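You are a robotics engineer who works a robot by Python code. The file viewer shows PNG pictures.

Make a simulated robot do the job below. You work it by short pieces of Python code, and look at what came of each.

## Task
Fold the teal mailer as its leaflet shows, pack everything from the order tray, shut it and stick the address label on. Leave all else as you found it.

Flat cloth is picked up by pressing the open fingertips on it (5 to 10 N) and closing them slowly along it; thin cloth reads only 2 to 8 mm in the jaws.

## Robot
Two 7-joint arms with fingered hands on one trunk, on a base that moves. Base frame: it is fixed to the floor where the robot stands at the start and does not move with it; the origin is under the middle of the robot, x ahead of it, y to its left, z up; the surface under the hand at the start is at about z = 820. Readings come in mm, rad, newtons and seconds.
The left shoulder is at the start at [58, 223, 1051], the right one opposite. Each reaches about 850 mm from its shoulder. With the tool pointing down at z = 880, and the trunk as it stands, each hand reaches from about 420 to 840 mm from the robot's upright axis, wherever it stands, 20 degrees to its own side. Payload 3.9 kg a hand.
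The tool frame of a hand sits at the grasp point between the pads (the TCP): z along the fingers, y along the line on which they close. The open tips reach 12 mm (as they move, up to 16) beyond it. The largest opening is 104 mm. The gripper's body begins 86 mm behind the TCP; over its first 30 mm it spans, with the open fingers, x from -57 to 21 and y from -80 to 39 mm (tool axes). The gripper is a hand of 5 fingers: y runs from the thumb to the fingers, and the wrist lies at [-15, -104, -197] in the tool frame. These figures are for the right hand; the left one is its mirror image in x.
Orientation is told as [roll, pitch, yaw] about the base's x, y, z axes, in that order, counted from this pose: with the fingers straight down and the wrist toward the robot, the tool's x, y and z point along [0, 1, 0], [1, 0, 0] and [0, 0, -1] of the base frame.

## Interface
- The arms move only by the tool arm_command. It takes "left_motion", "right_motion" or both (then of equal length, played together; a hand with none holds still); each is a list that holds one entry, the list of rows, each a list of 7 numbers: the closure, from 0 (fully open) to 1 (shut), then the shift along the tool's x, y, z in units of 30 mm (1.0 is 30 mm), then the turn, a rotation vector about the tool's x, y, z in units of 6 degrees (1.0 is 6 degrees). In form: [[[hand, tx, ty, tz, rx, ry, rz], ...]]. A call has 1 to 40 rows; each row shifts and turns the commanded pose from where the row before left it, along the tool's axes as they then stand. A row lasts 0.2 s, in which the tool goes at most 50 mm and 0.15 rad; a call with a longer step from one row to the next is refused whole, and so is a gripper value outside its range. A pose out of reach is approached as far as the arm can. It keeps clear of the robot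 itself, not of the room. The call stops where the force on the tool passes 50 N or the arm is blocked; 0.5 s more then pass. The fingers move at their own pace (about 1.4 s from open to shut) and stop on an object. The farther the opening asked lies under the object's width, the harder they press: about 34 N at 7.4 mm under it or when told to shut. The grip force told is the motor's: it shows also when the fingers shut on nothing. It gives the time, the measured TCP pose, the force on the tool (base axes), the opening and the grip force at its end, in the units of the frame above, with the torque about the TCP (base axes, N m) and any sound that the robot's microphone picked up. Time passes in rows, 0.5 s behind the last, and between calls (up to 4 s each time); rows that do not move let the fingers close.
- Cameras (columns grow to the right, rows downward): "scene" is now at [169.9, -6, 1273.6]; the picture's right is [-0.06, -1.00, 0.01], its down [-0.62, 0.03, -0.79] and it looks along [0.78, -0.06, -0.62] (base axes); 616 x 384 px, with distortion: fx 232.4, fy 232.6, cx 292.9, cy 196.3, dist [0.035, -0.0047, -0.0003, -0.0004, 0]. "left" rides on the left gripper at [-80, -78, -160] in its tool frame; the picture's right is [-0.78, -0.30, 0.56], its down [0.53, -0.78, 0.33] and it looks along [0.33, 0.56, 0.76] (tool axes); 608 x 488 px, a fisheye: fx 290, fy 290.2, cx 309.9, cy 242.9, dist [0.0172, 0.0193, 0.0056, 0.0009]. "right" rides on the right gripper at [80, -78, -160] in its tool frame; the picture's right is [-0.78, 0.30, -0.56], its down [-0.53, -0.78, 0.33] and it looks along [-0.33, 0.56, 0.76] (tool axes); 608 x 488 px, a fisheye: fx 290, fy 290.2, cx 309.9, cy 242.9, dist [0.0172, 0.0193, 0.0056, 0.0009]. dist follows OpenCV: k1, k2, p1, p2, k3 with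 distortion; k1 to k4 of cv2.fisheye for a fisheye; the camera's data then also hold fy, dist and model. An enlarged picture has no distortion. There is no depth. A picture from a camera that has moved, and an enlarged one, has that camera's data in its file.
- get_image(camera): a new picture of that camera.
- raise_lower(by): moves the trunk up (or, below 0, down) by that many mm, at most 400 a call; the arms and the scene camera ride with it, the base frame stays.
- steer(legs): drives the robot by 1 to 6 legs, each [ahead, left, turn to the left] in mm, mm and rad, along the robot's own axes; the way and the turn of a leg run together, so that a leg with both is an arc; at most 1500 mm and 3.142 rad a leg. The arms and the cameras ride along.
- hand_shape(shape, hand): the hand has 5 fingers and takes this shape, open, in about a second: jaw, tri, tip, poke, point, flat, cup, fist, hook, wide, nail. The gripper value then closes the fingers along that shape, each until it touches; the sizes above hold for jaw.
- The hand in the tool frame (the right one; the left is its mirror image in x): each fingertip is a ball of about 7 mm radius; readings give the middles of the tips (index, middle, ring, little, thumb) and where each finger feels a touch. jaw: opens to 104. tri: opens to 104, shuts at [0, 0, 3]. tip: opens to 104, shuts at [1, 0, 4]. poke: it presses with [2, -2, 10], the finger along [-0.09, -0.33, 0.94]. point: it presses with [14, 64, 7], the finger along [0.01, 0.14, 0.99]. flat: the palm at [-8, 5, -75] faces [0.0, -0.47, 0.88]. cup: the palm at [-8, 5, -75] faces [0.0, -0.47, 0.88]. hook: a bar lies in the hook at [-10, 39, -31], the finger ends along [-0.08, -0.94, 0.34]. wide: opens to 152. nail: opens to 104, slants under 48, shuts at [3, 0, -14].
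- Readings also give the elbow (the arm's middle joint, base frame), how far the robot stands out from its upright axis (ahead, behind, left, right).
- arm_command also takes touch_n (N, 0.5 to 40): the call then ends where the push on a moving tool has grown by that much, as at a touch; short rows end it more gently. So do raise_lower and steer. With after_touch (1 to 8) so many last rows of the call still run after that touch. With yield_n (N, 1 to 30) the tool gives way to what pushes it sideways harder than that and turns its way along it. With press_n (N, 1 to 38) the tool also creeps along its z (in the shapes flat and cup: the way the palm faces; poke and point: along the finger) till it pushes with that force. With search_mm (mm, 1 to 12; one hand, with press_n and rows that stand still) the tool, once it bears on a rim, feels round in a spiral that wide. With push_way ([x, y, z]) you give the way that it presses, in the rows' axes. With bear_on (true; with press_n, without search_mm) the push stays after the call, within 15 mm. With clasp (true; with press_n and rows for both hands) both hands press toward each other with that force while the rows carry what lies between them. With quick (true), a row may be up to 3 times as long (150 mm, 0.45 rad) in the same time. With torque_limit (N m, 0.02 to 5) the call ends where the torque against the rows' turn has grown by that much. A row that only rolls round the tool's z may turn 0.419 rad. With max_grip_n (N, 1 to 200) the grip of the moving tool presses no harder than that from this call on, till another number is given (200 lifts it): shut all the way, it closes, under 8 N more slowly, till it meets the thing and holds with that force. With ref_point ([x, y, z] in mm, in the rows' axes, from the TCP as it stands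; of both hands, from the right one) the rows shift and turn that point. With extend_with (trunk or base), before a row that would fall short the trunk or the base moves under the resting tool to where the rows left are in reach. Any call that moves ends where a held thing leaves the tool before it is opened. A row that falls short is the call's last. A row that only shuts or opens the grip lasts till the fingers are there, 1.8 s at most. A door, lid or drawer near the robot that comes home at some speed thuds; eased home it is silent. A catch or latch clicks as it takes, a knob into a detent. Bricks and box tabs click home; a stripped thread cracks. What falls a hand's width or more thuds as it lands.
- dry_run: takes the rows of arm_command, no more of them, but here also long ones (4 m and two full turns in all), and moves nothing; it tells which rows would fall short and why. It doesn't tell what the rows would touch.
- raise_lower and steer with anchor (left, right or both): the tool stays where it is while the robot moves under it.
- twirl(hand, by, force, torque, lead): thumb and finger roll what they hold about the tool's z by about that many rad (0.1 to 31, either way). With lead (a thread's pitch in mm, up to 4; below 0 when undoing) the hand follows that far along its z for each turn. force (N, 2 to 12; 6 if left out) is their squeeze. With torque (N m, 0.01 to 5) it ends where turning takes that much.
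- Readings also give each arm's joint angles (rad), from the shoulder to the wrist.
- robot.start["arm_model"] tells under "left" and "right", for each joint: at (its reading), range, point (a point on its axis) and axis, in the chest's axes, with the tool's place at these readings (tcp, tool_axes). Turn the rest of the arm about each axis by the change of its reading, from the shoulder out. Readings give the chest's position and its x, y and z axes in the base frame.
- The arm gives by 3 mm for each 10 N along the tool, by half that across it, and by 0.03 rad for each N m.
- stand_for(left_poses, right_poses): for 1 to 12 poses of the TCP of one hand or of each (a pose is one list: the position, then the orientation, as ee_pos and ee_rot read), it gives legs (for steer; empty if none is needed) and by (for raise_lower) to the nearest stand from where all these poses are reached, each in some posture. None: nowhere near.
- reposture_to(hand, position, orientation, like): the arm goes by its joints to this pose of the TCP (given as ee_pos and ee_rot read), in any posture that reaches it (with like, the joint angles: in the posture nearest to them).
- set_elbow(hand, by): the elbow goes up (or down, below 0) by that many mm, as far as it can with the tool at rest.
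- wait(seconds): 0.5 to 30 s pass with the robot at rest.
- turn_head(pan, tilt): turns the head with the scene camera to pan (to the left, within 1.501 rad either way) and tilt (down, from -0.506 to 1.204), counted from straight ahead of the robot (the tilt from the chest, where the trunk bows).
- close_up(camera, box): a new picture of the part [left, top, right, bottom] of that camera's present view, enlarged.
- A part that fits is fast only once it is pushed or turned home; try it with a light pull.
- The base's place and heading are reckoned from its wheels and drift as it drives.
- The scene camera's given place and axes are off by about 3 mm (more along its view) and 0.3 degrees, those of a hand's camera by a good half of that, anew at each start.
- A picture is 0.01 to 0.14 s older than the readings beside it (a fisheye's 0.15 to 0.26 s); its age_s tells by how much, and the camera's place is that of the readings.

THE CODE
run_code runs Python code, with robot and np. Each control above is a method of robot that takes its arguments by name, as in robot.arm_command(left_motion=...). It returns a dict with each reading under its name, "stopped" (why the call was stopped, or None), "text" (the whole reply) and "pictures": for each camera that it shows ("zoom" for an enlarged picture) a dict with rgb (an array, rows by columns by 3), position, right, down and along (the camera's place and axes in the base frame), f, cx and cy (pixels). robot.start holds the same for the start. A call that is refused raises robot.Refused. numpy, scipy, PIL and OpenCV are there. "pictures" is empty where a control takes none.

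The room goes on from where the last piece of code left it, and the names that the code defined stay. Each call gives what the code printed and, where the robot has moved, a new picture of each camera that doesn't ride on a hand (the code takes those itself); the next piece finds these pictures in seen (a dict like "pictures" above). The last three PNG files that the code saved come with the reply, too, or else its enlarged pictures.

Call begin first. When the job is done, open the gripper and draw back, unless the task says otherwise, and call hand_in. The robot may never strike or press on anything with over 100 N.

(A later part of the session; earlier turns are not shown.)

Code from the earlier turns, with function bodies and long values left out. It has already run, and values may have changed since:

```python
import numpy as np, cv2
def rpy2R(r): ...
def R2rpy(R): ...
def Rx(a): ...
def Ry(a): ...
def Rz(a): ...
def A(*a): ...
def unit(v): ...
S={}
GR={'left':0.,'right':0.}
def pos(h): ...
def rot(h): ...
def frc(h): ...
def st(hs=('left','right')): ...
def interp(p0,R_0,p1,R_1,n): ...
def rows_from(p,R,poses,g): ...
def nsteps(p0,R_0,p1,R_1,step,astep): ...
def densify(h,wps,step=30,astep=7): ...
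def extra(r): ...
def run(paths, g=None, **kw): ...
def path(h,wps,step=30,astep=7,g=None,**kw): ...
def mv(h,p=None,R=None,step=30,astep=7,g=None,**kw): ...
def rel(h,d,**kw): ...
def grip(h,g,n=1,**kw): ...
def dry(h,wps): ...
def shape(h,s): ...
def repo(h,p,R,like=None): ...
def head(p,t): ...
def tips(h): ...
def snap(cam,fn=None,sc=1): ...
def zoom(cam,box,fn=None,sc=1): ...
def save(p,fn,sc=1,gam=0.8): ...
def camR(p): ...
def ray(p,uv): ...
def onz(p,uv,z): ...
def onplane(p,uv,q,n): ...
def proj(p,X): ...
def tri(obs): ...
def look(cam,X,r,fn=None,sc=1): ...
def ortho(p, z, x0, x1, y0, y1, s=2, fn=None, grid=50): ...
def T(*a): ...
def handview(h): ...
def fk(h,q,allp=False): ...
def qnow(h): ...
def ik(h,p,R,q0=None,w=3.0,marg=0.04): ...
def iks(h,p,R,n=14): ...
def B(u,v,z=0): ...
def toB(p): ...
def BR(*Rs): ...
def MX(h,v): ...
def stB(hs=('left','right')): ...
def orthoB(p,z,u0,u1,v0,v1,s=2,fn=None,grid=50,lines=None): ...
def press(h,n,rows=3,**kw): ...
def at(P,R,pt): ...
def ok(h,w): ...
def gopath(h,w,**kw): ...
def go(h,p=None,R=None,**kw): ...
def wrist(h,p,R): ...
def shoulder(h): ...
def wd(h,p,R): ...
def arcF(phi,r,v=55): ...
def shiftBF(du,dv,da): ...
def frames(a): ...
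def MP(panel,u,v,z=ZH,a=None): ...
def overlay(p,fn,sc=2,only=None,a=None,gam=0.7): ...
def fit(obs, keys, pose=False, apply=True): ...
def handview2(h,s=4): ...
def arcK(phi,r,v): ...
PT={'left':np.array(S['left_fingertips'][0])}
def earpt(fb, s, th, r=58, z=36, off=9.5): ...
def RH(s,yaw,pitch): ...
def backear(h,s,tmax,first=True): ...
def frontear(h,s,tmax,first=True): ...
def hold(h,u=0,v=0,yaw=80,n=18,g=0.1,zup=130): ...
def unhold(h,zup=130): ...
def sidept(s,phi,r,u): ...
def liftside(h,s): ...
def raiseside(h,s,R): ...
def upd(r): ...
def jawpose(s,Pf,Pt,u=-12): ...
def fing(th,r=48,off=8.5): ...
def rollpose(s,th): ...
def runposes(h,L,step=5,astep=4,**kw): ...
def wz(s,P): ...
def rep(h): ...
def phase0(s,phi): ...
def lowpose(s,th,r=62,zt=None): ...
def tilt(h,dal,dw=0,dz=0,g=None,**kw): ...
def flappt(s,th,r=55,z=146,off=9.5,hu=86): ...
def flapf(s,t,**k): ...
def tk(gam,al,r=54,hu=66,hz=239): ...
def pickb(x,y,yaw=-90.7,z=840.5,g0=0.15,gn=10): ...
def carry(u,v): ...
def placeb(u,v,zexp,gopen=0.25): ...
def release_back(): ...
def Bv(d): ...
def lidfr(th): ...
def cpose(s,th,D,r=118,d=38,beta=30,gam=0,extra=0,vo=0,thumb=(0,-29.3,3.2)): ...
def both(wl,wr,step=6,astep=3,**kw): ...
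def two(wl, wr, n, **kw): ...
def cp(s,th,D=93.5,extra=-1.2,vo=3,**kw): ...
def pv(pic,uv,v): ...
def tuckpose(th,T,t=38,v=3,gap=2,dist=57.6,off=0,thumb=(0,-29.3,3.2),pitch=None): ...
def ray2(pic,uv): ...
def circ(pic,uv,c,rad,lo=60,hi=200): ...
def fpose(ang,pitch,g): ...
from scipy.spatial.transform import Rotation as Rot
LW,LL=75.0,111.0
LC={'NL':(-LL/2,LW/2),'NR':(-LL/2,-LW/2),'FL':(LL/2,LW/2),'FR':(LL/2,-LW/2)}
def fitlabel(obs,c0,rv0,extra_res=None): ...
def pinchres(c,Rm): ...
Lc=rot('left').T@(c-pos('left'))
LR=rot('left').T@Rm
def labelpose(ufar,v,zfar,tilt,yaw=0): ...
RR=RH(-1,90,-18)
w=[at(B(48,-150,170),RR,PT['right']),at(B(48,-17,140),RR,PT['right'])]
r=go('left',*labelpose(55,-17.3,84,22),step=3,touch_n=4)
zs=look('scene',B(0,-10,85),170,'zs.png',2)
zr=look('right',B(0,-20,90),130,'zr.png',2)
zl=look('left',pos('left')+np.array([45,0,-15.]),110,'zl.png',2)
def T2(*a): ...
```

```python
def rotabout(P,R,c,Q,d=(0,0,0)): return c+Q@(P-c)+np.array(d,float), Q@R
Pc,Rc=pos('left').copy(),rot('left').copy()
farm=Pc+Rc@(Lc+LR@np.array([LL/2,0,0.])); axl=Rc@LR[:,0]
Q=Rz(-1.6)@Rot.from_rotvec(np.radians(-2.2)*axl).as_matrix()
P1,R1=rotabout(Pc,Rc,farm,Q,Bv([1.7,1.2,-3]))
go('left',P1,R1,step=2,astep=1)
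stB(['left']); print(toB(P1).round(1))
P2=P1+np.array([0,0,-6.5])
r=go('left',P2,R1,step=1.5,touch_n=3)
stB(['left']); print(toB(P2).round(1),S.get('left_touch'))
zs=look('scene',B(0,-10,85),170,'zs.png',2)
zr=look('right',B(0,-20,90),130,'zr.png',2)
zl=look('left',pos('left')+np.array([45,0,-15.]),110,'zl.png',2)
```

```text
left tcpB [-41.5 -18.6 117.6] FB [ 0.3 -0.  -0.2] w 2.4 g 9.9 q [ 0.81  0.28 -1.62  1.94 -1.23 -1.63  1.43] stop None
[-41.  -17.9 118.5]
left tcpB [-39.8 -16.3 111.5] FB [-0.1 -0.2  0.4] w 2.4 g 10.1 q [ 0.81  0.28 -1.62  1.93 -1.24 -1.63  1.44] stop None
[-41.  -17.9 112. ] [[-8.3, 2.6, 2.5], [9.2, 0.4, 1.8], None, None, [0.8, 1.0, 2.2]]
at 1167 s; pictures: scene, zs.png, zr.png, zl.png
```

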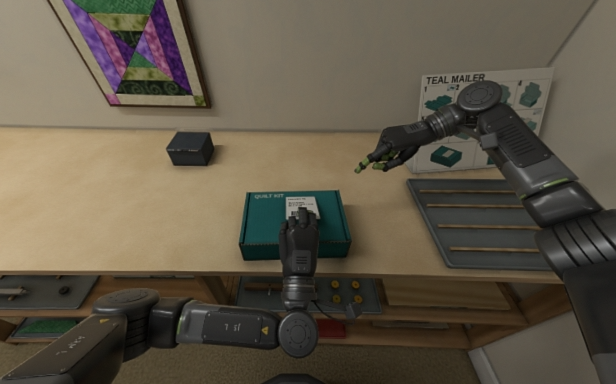

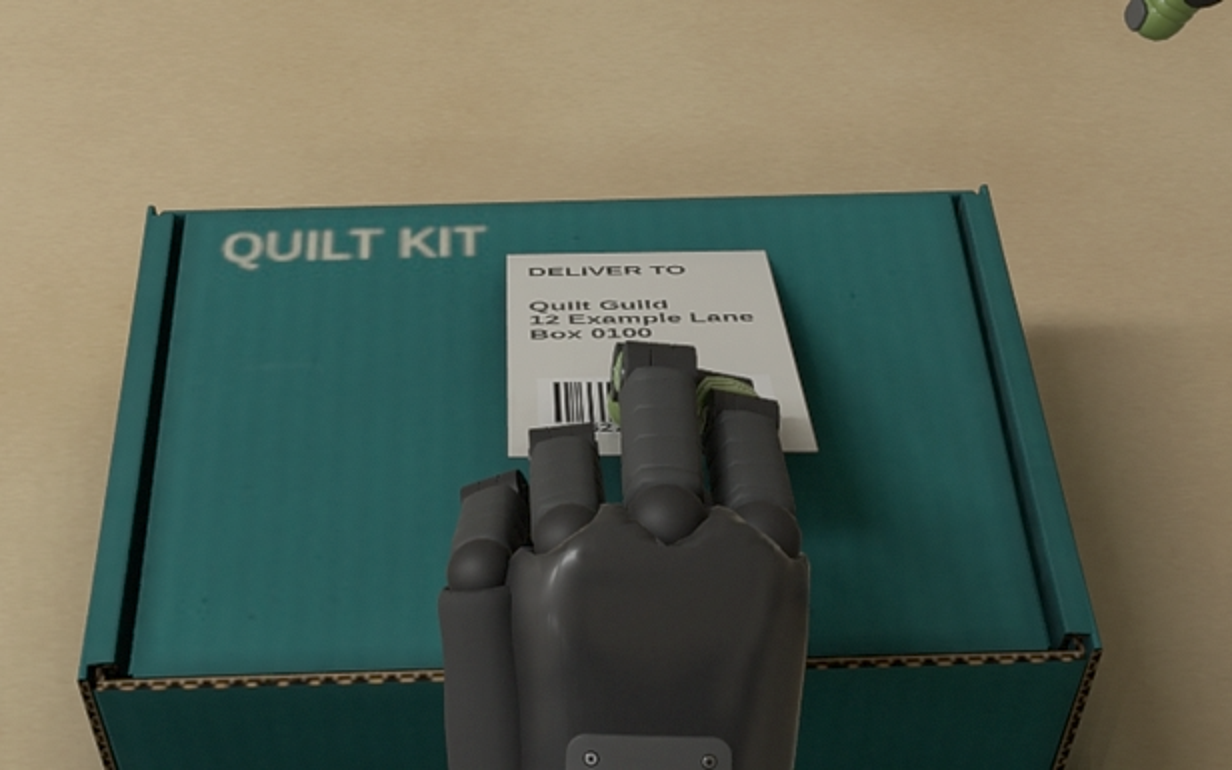

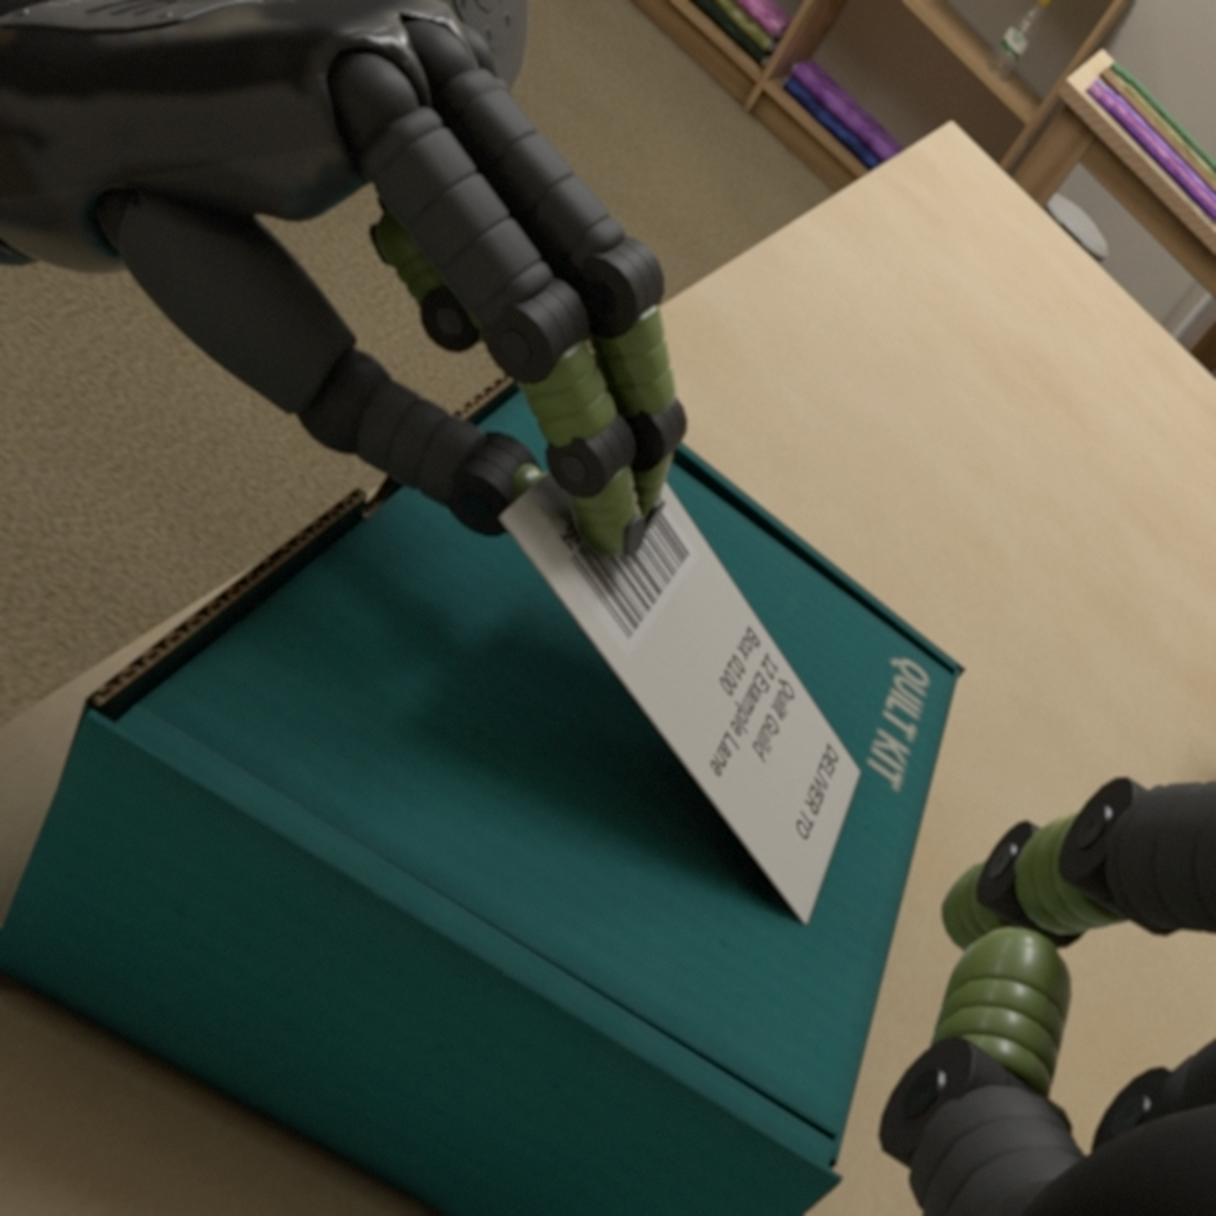

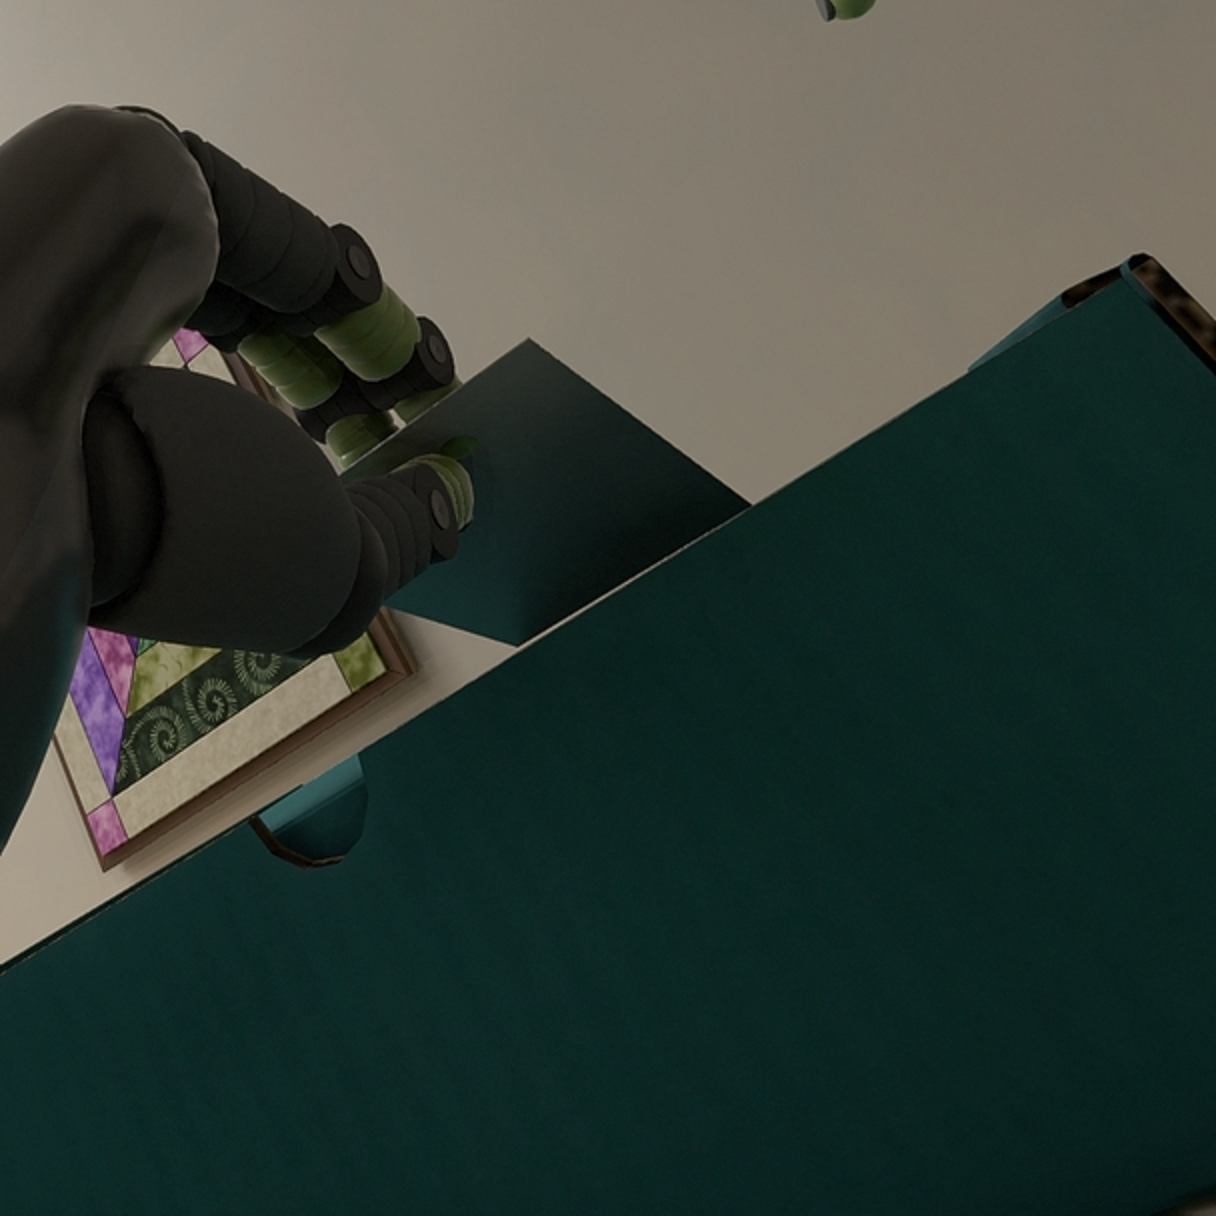

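```python
for k,a,b in [('FL',(506,254),(860,772)),('FR',(765,250),(807,924)),('NR',(818,451),(500,517))]:
    print(k,T2(zs,a,zr,b))
# pitch the hand back 6 deg about the pinch and lower 7 mm
pin=np.array([0,1.9,2.5])
def pitched(dp,d):
    c=P2+R1@pin
    return rotabout(P2,R1,c,Rot.from_rotvec(np.radians(dp)*Bv([0,1,0])).as_matrix(),Bv(d))
r=go('left',*pitched(4,[-1.5,-0.5,-6]),step=1.5,astep=1,touch_n=3)
stB(['left']); print(S.get('left_touch'))
zs=look('scene',B(0,-10,85),170,'zs.png',2)
zr=look('right',B(0,-20,90),130,'zr.png',2)
zl=look('left',pos('left')+np.array([45,0,-15.]),110,'zl.png',2)
```

```text
FL (array([55.6, 20.1, 80.3]), [0.8, 0.8])
FR (array([ 54.8, -56.1,  80. ]), [0.7, 0.7])
NR (array([-52. , -55.5, 119.9]), [0.3, 0.3])
left tcpB [-43.7 -18.8 107.1] FB [ 0.2 -0.3  0.3] w 2.3 g 10.2 q [ 0.79  0.28 -1.6   1.96 -1.18 -1.63  1.41] stop None
[[-8.9, 2.1, 3.1], [9.3, 0.8, 3.4], None, None, [0.2, 0.6, 1.6]]
at 1168 s; pictures: scene, zs.png, zr.png, zl.png
```

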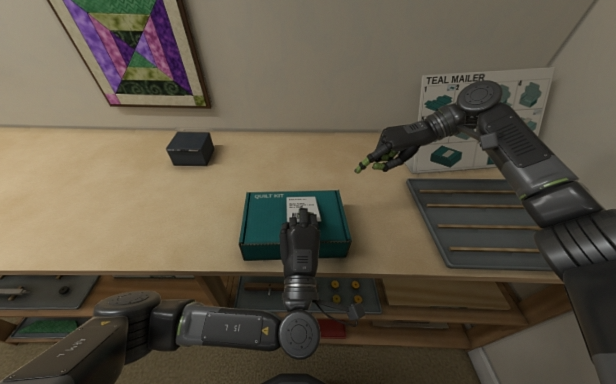

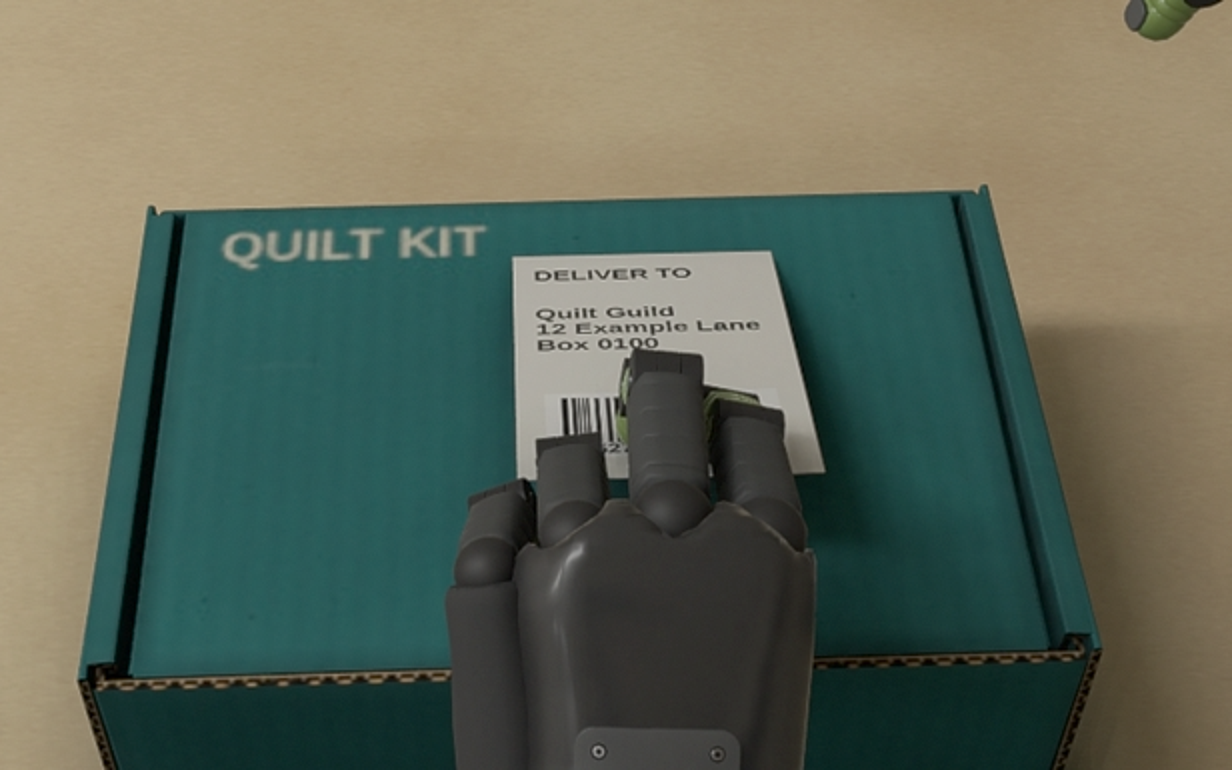

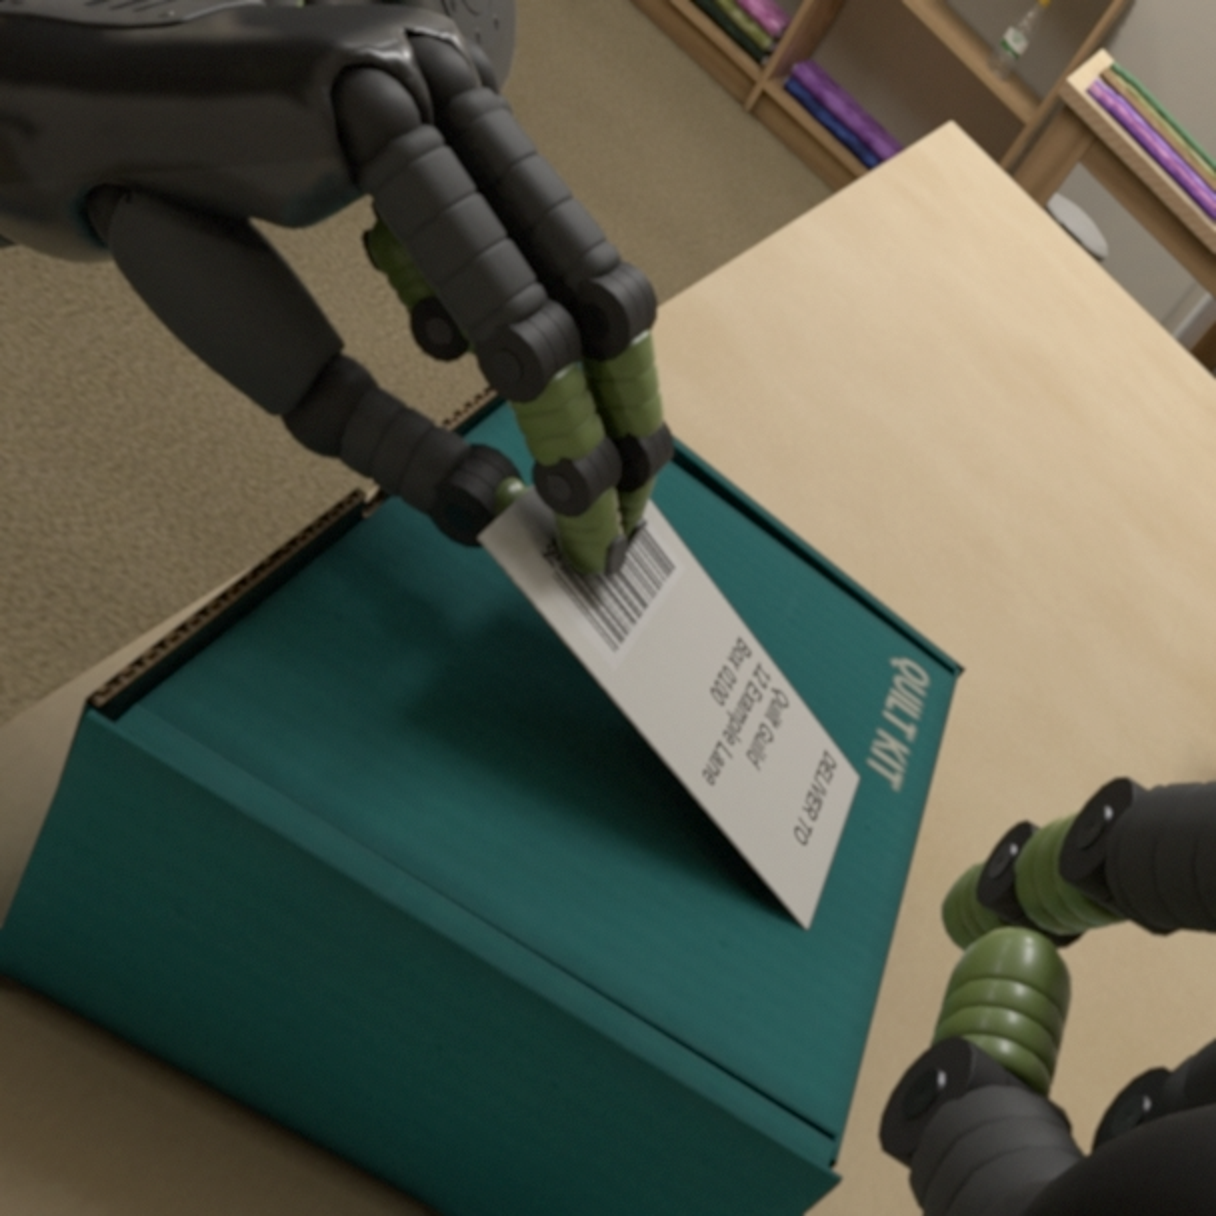

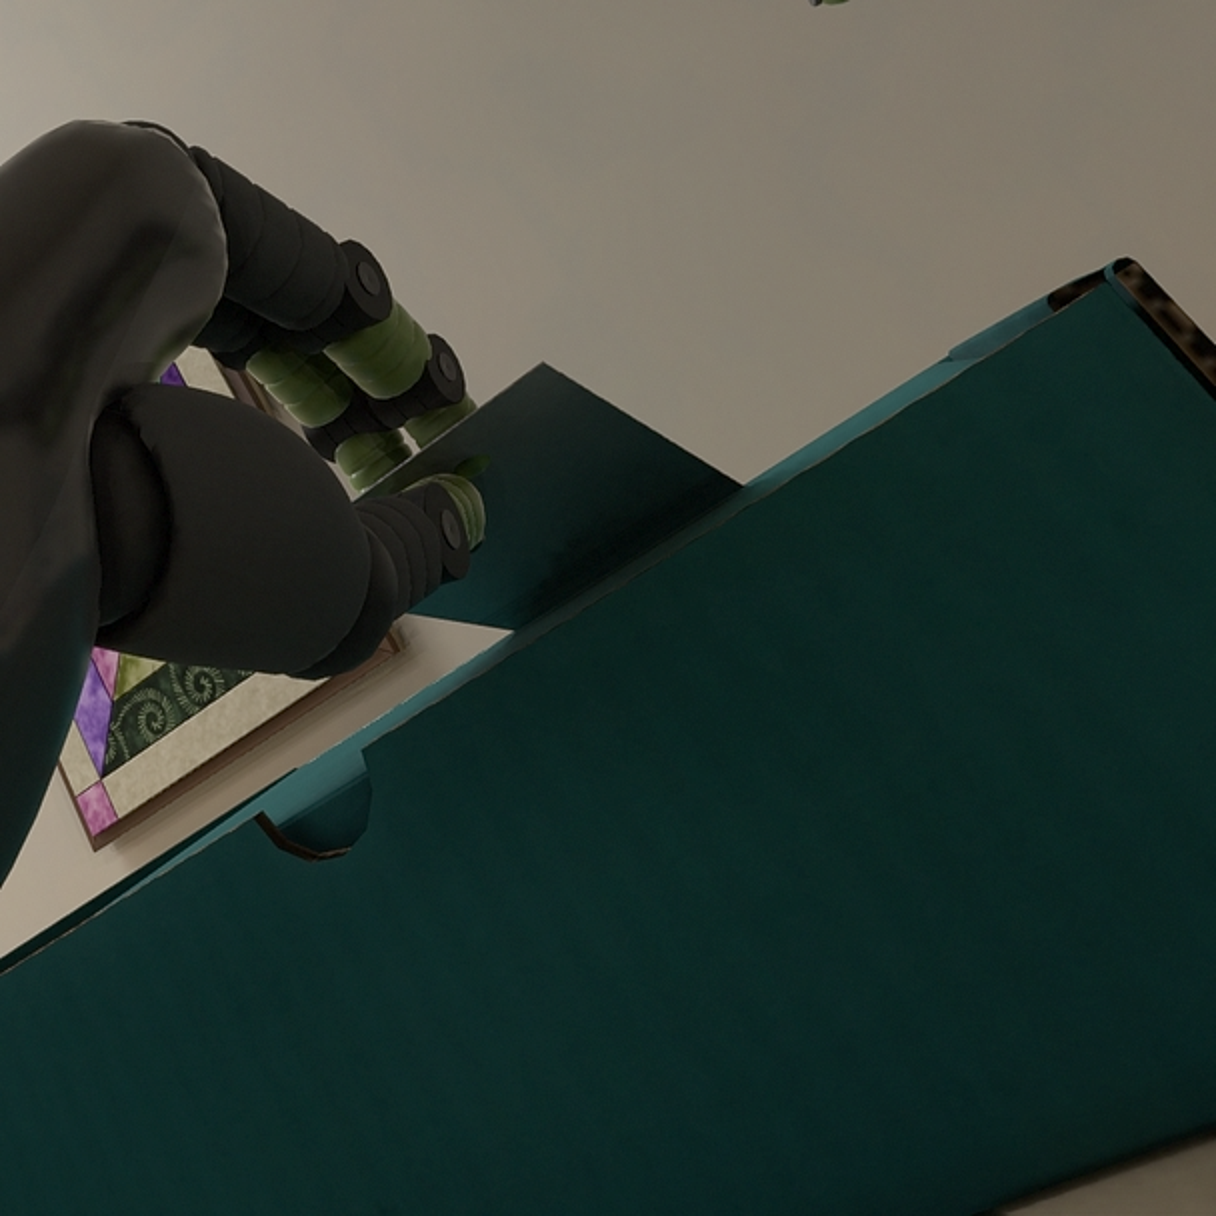

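```python
r=go('left',*pitched(11,[-4.8,-0.8,-14]),step=1.5,astep=1.2,touch_n=3)
stB(['left']); print(S.get('left_touch'), np.array([toB(t) for t in tips('left')]).round(1)[[0,1,4]])
RR=RH(-1,90,-14)
PTr=np.array([14,62.6,0.4])
gopath('right',[at(B(49,-60,150),RR,PTr),at(B(49,-17.5,105),RR,PTr)],step=15,astep=4)
print(np.array([toB(t) for t in tips('right')]).round(1)[[0,4]])
zs=look('scene',B(0,-10,85),170,'zs.png',2)
zr=look('right',B(0,-20,90),110,'zr.png',2)
zl=look('left',pos('left')+np.array([45,0,-10.]),110,'zl.png',2)
```

```text
left tcpB [-47.4 -17.   98.4] FB [ 0.7 -1.   0.2] w 2.4 g 9.4 q [ 0.78  0.27 -1.57  2.02 -1.06 -1.64  1.35] stop None
[[-8.2, 2.6, 4.9], [9.1, 1.0, 3.5], None, None, [0.0, -0.1, 0.6]] [[-41.3 -25.  103.1]
 [-41.3  -8.6 103.3]
 [-47.6 -16.9  92.6]]
[[ 50.2 -14.7 106.7]
 [ 45.8 -52.4 124.5]]
at 1172 s; pictures: scene, zs.png, zr.png, zl.png
```

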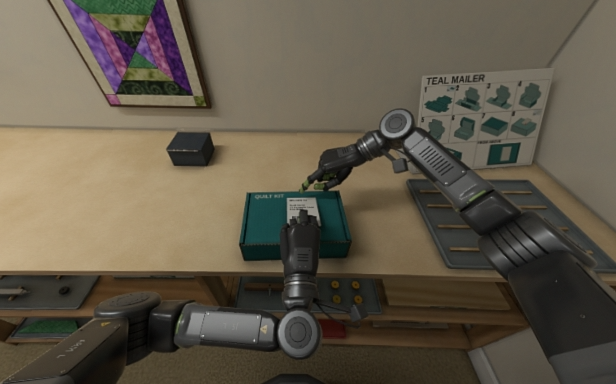

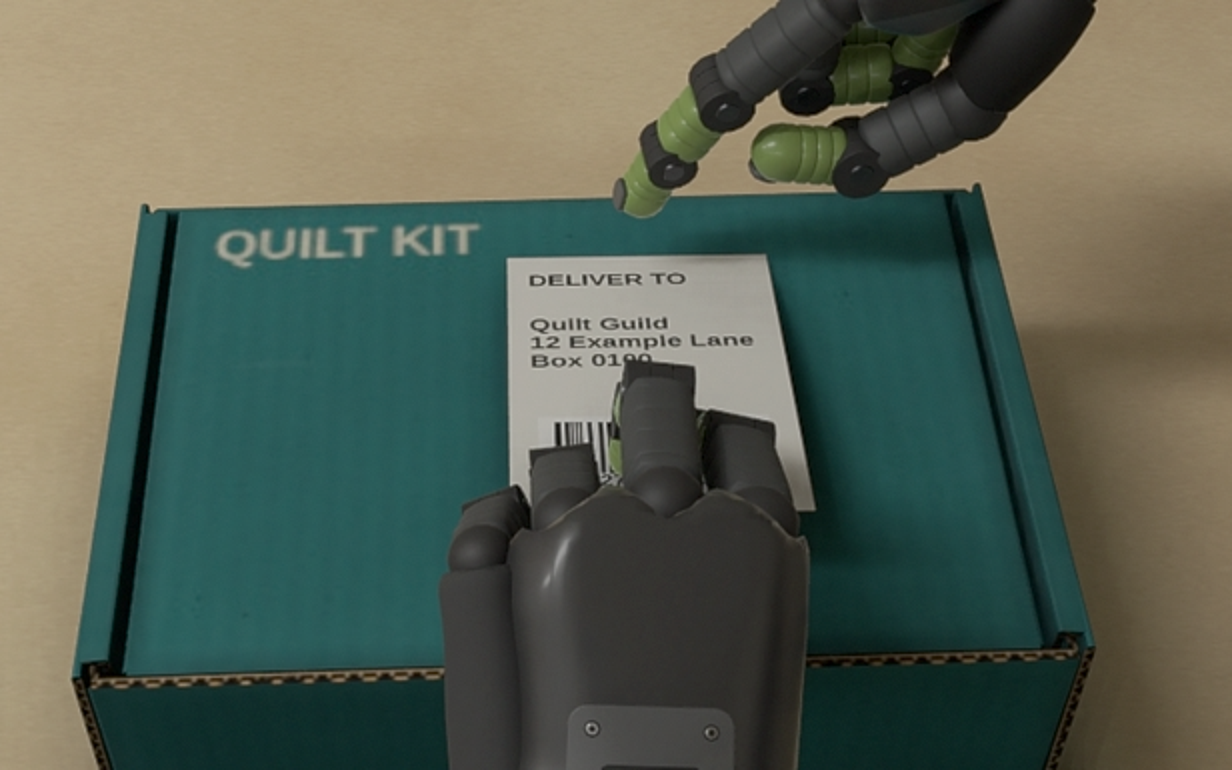

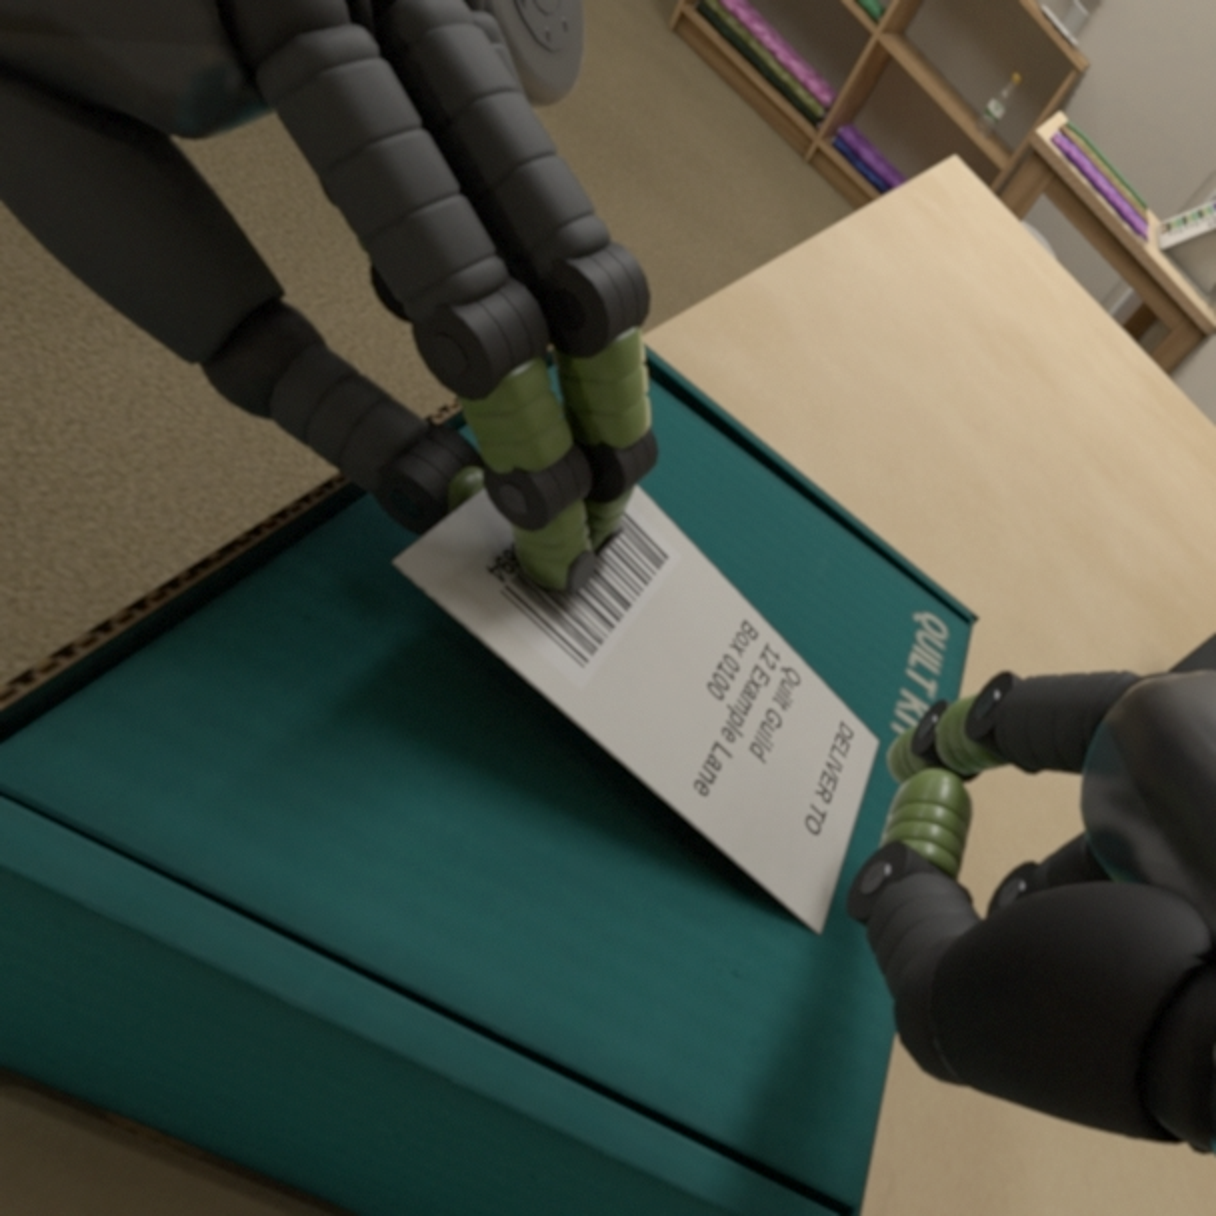

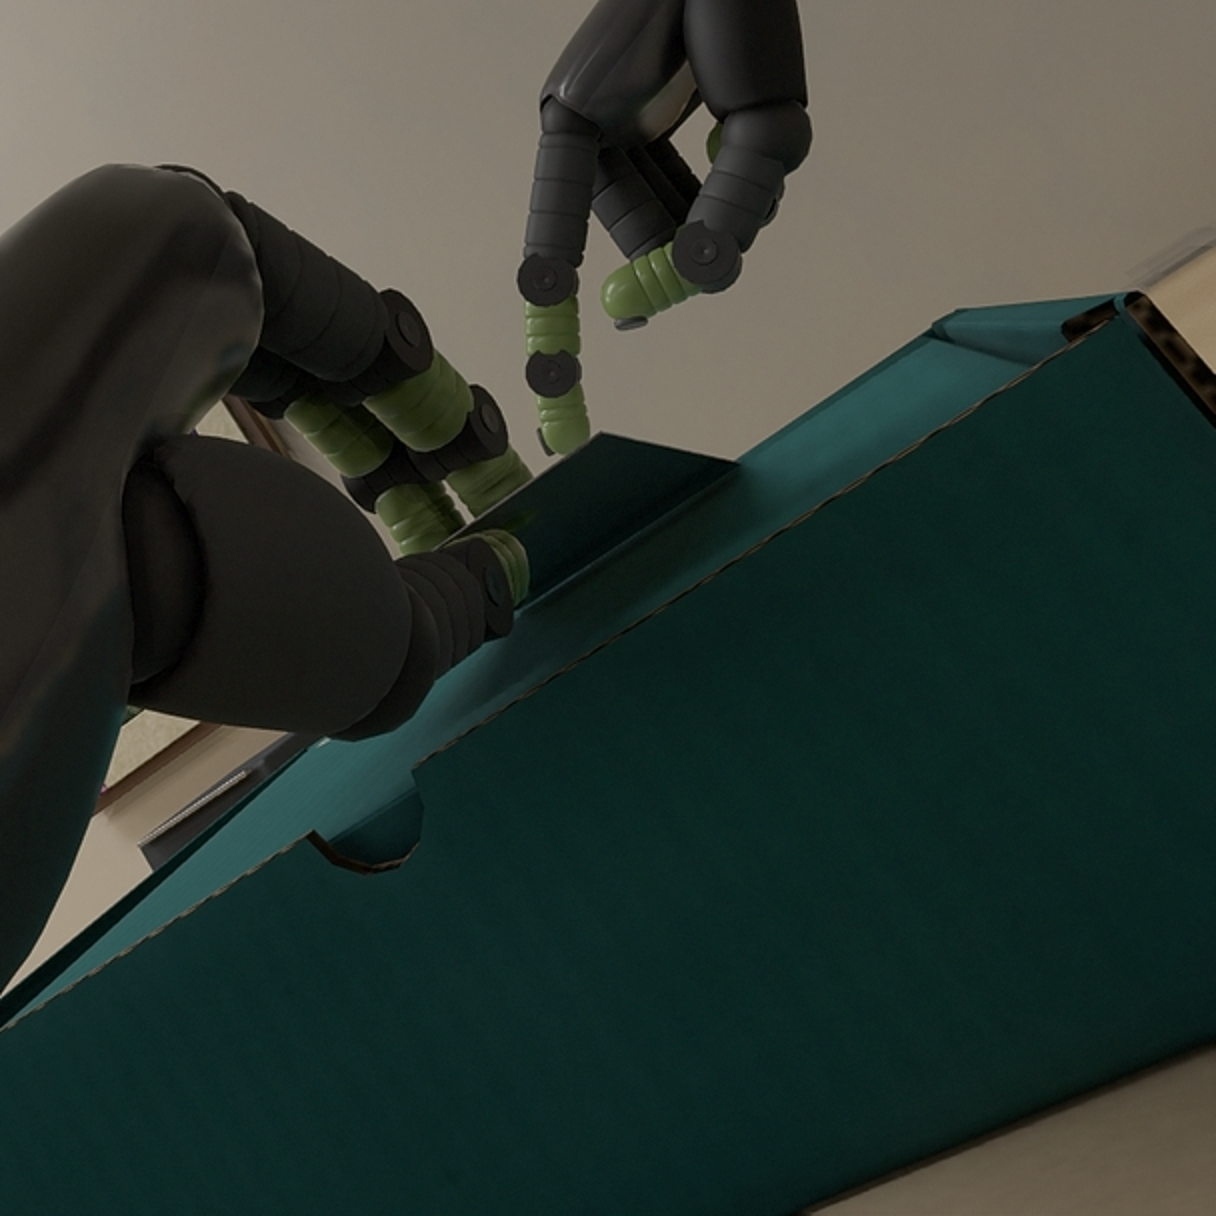

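```python
for k,a,b in [('FL',(506,257),(879,742)),('FR',(765,254),(821,934)),('NR',(816,510),(393,562)),('bBL',(142,205),(977,617))]:
    print(k,T2(zs,a,zr,b))
cs=np.array([toB(onz(zs,np.array(uv)/2,896)) for uv in [(142,205),(979,184),(1095,646),(73,679)]]); print(cs.round(1),cs.mean(0).round(1))
print([toB(onz(zs,np.array(uv)/2,895.5)).round(1) for uv in [(506,257),(765,254)]])
```

```text
FL (array([52.6, 18.1, 80.7]), [1.3, 1.3])
FR (array([ 51.1, -57.7,  81.3]), [0.8, 0.8])
NR (array([-58.1, -57.3, 103.2]), [0.1, 0.1])
bBL (array([ 79.4, 127.4,  78.6]), [1.8, 1.8])
[[  84.7  128.6   76. ]
 [  84.8 -127.1   76. ]
 [ -82.6 -127.1   76. ]
 [ -83.1  128.3   76. ]] [ 0.9  0.7 76. ]
[array([59.3, 18.5, 75.5]), array([ 57.7, -58.5,  75.5])]
at 1172 s; pictures: none, as the robot has not moved
```

```python
go('right',*at(B(43.5,-17.5,93),RR,PTr),step=4)
r=go('right',*at(B(43.5,-17.5,80),RR,PTr),step=1,touch_n=1.8)
stB(); print(np.array([toB(t) for t in tips('right')]).round(1)[[0,4]],S.get('right_touch'),S.get('left_touch'))
r=press('right',2.5,rows=4,bear_on=True,push_way=list(rot('right').T@np.array([0,0,-1.])))
stB(); print(np.array([toB(t) for t in tips('right')]).round(1)[[0,4]],S.get('right_touch'),S.get('left_touch'))
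zr=look('right',B(0,-20,90),110,'zr.png',2)
zl=look('left',pos('left')+np.array([45,0,-10.]),110,'zl.png',2)
```

```text
>> stopped in row 9 (right hand): the force on the tool changed by as much as was asked; the commanded pose now lies on the row's line, as far along as the tool got
left tcpB [-47.8 -18.1  99. ] FB [-0.6 -0.3 -0.2] w 1.9 g 10.0 q [ 0.78  0.27 -1.57  2.02 -1.06 -1.65  1.35] stop stopped in row 9 (right hand): the force on the tool changed by as much as was asked; the commanded pose now lies on the row's line, as far along as the tool got
right tcpB [ 56.2 -79.2  69.6] FB [-0.4  0.3  1.2] w 96.4 g 0.1 q [ 1.18  0.5  -0.95  1.21  1.83 -1.32 -1.11] stop stopped in row 9 (right hand): the force on the tool changed by as much as was asked; the commanded pose now lies on the row's line, as far along as the tool got
[[ 43.3 -17.6  84.3]
 [ 37.6 -56.3 102.1]] [[14.9, 62.9, 5.1], None, None, None, None] [[-7.6, 2.3, 4.7], [8.4, 0.8, 4.3], None, None, [1.1, -0.3, 1.3]]
left tcpB [-47.8 -18.2  99. ] FB [-0.2 -0.4 -0.2] w 1.9 g 9.9 q [ 0.78  0.27 -1.57  2.02 -1.06 -1.65  1.35] stop None
right tcpB [ 56.2 -79.4  69.8] FB [ 0.1 -0.2  2.5] w 0.0 g 0.1 q [ 1.18  0.5  -0.95  1.2   1.83 -1.32 -1.11] stop None
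[[ 42.1 -19.1  85.1]
 [ 37.6 -56.6 102.3]] [[14.8, 62.0, 4.8], None, None, None, None] [[-7.8, 2.7, 4.3], [7.8, 0.7, 4.4], None, None, [0.5, 0.1, 0.4]]
at 1177 s; pictures: scene, zr.png, zl.png
```

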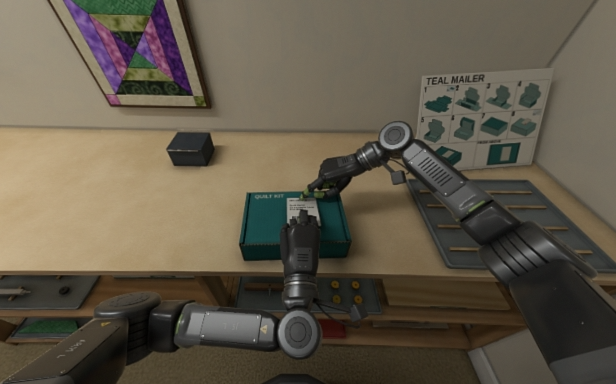

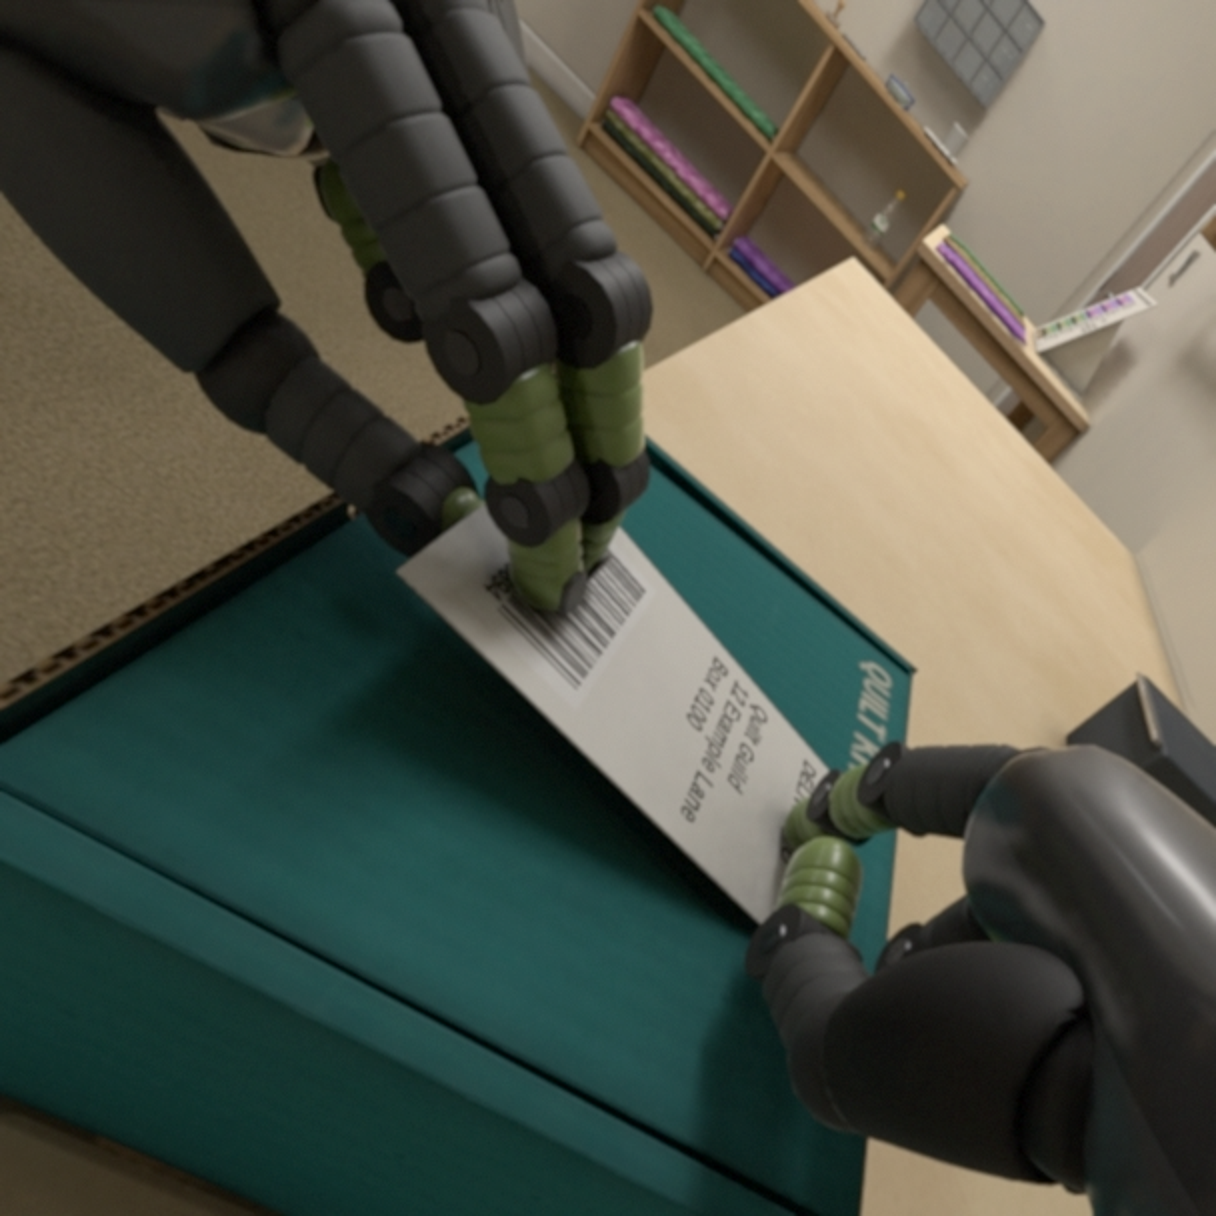

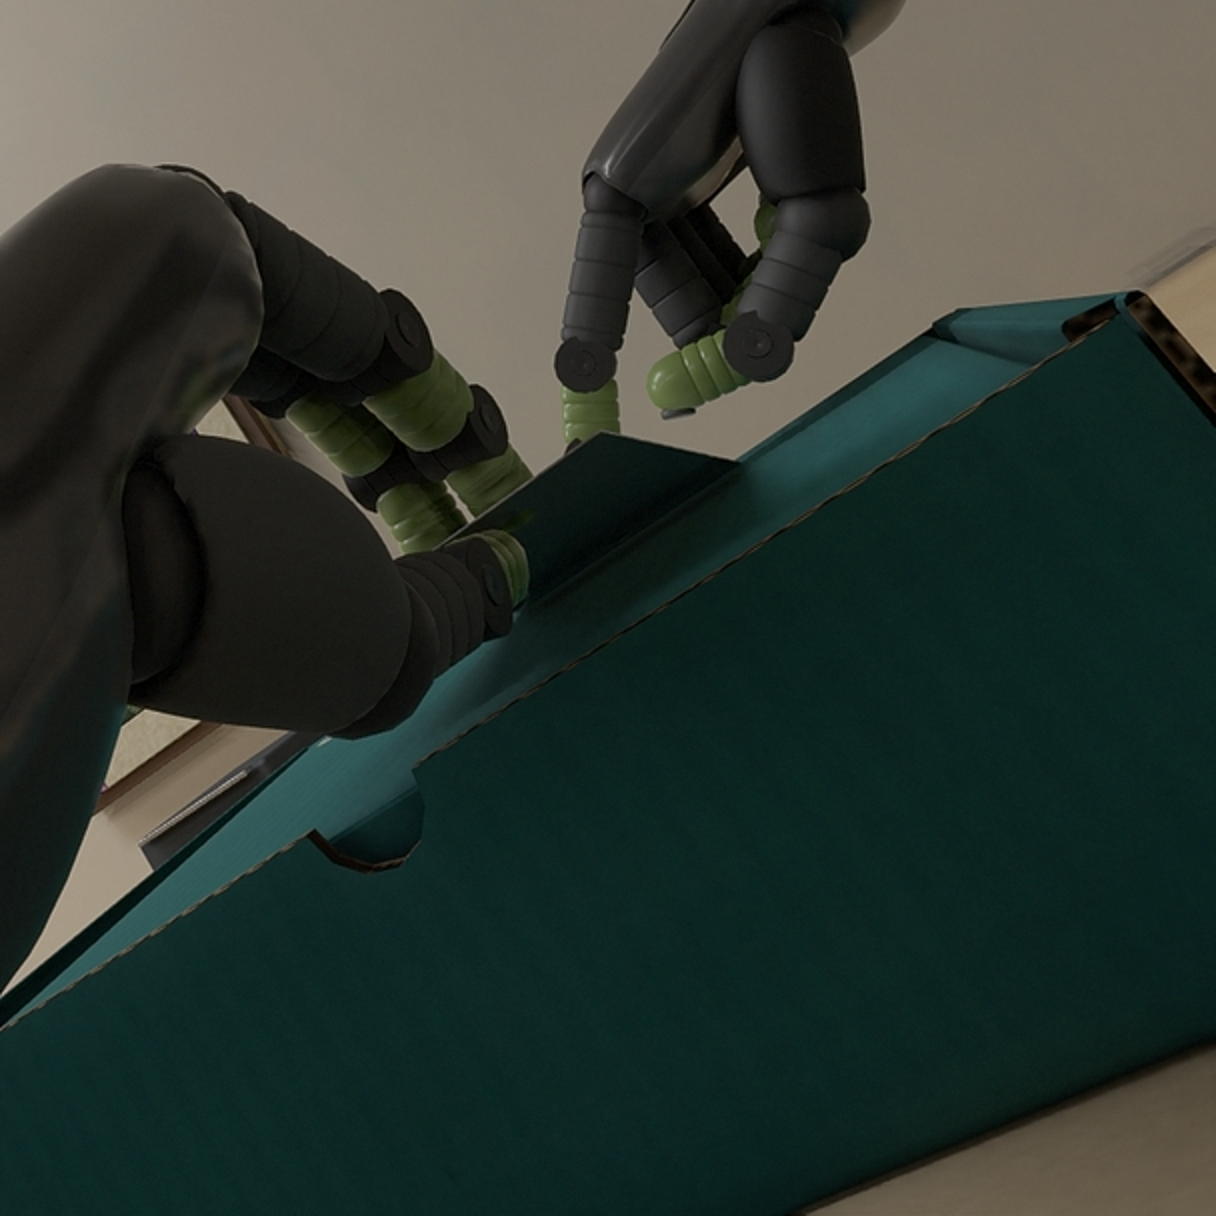

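```python
Pq,Rq=pos('left').copy(),rot('left').copy()
L=[(Pq+Bv([0,0,1]),Rq,0.95),(Pq+Bv([0,0,2.5]),Rq,0.89),(Pq+Bv([0,0,2.5]),Rq,0.89)]
rows=rows_from(Pq,Rq,[(a,b) for a,b,_ in L]+[(L[-1][0],Rq)]*3,[0.95,0.89,0.89,0.89,0.89,0.89])
r=upd(robot.arm_command(left_motion=[rows])); GR['left']=0.89; extra(r)
stB(); print(np.array([toB(t) for t in tips('left')]).round(1)[[0,1,4]],S.get('left_touch'),S.get('right_touch'))
zr=look('right',B(0,-20,90),110,'zr0.png',2)
r=go('left',pos('left')+Bv([-22,0,0]),Rq,step=1.5)
stB(); print(np.array([toB(t) for t in tips('left')]).round(1)[[0,1,4]],S.get('left_touch'),S.get('right_touch'))
zr=look('right',B(0,-20,90),110,'zr.png',2)
zs=look('scene',B(0,-10,85),170,'zs.png',2)
```

```text
left tcpB [-48.  -19.2 100.8] FB [-0.6  0.4 -0.4] w 9.2 g 0.1 q [ 0.78  0.27 -1.56  2.02 -1.05 -1.65  1.34] stop None
right tcpB [ 56.1 -79.1  69.9] FB [0.9 0.5 3. ] w 0.0 g 0.2 q [ 1.18  0.5  -0.95  1.2   1.83 -1.32 -1.11] stop None
[[-40.8 -28.1 109.3]
 [-39.9 -11.3 110. ]
 [-50.3 -19.1  90. ]] None [[14.4, 61.2, 5.3], None, None, None, None]
left tcpB [-69.5 -17.9 102.6] FB [-0.1  0.1 -0.2] w 11.5 g 0.0 q [ 0.75  0.26 -1.58  2.06 -1.1  -1.68  1.3 ] stop None
right tcpB [ 55.9 -78.9  68.7] FB [-0.6 -0.1 -0.4] w 95.8 g 0.1 q [ 1.18  0.5  -0.95  1.2   1.83 -1.32 -1.11] stop None
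[[-61.3 -26.5 111.2]
 [-61.3 -10.4 113.3]
 [-71.7 -17.   90.7]] None None
at 1182 s; pictures: scene, zr0.png, zr.png, zs.png
```

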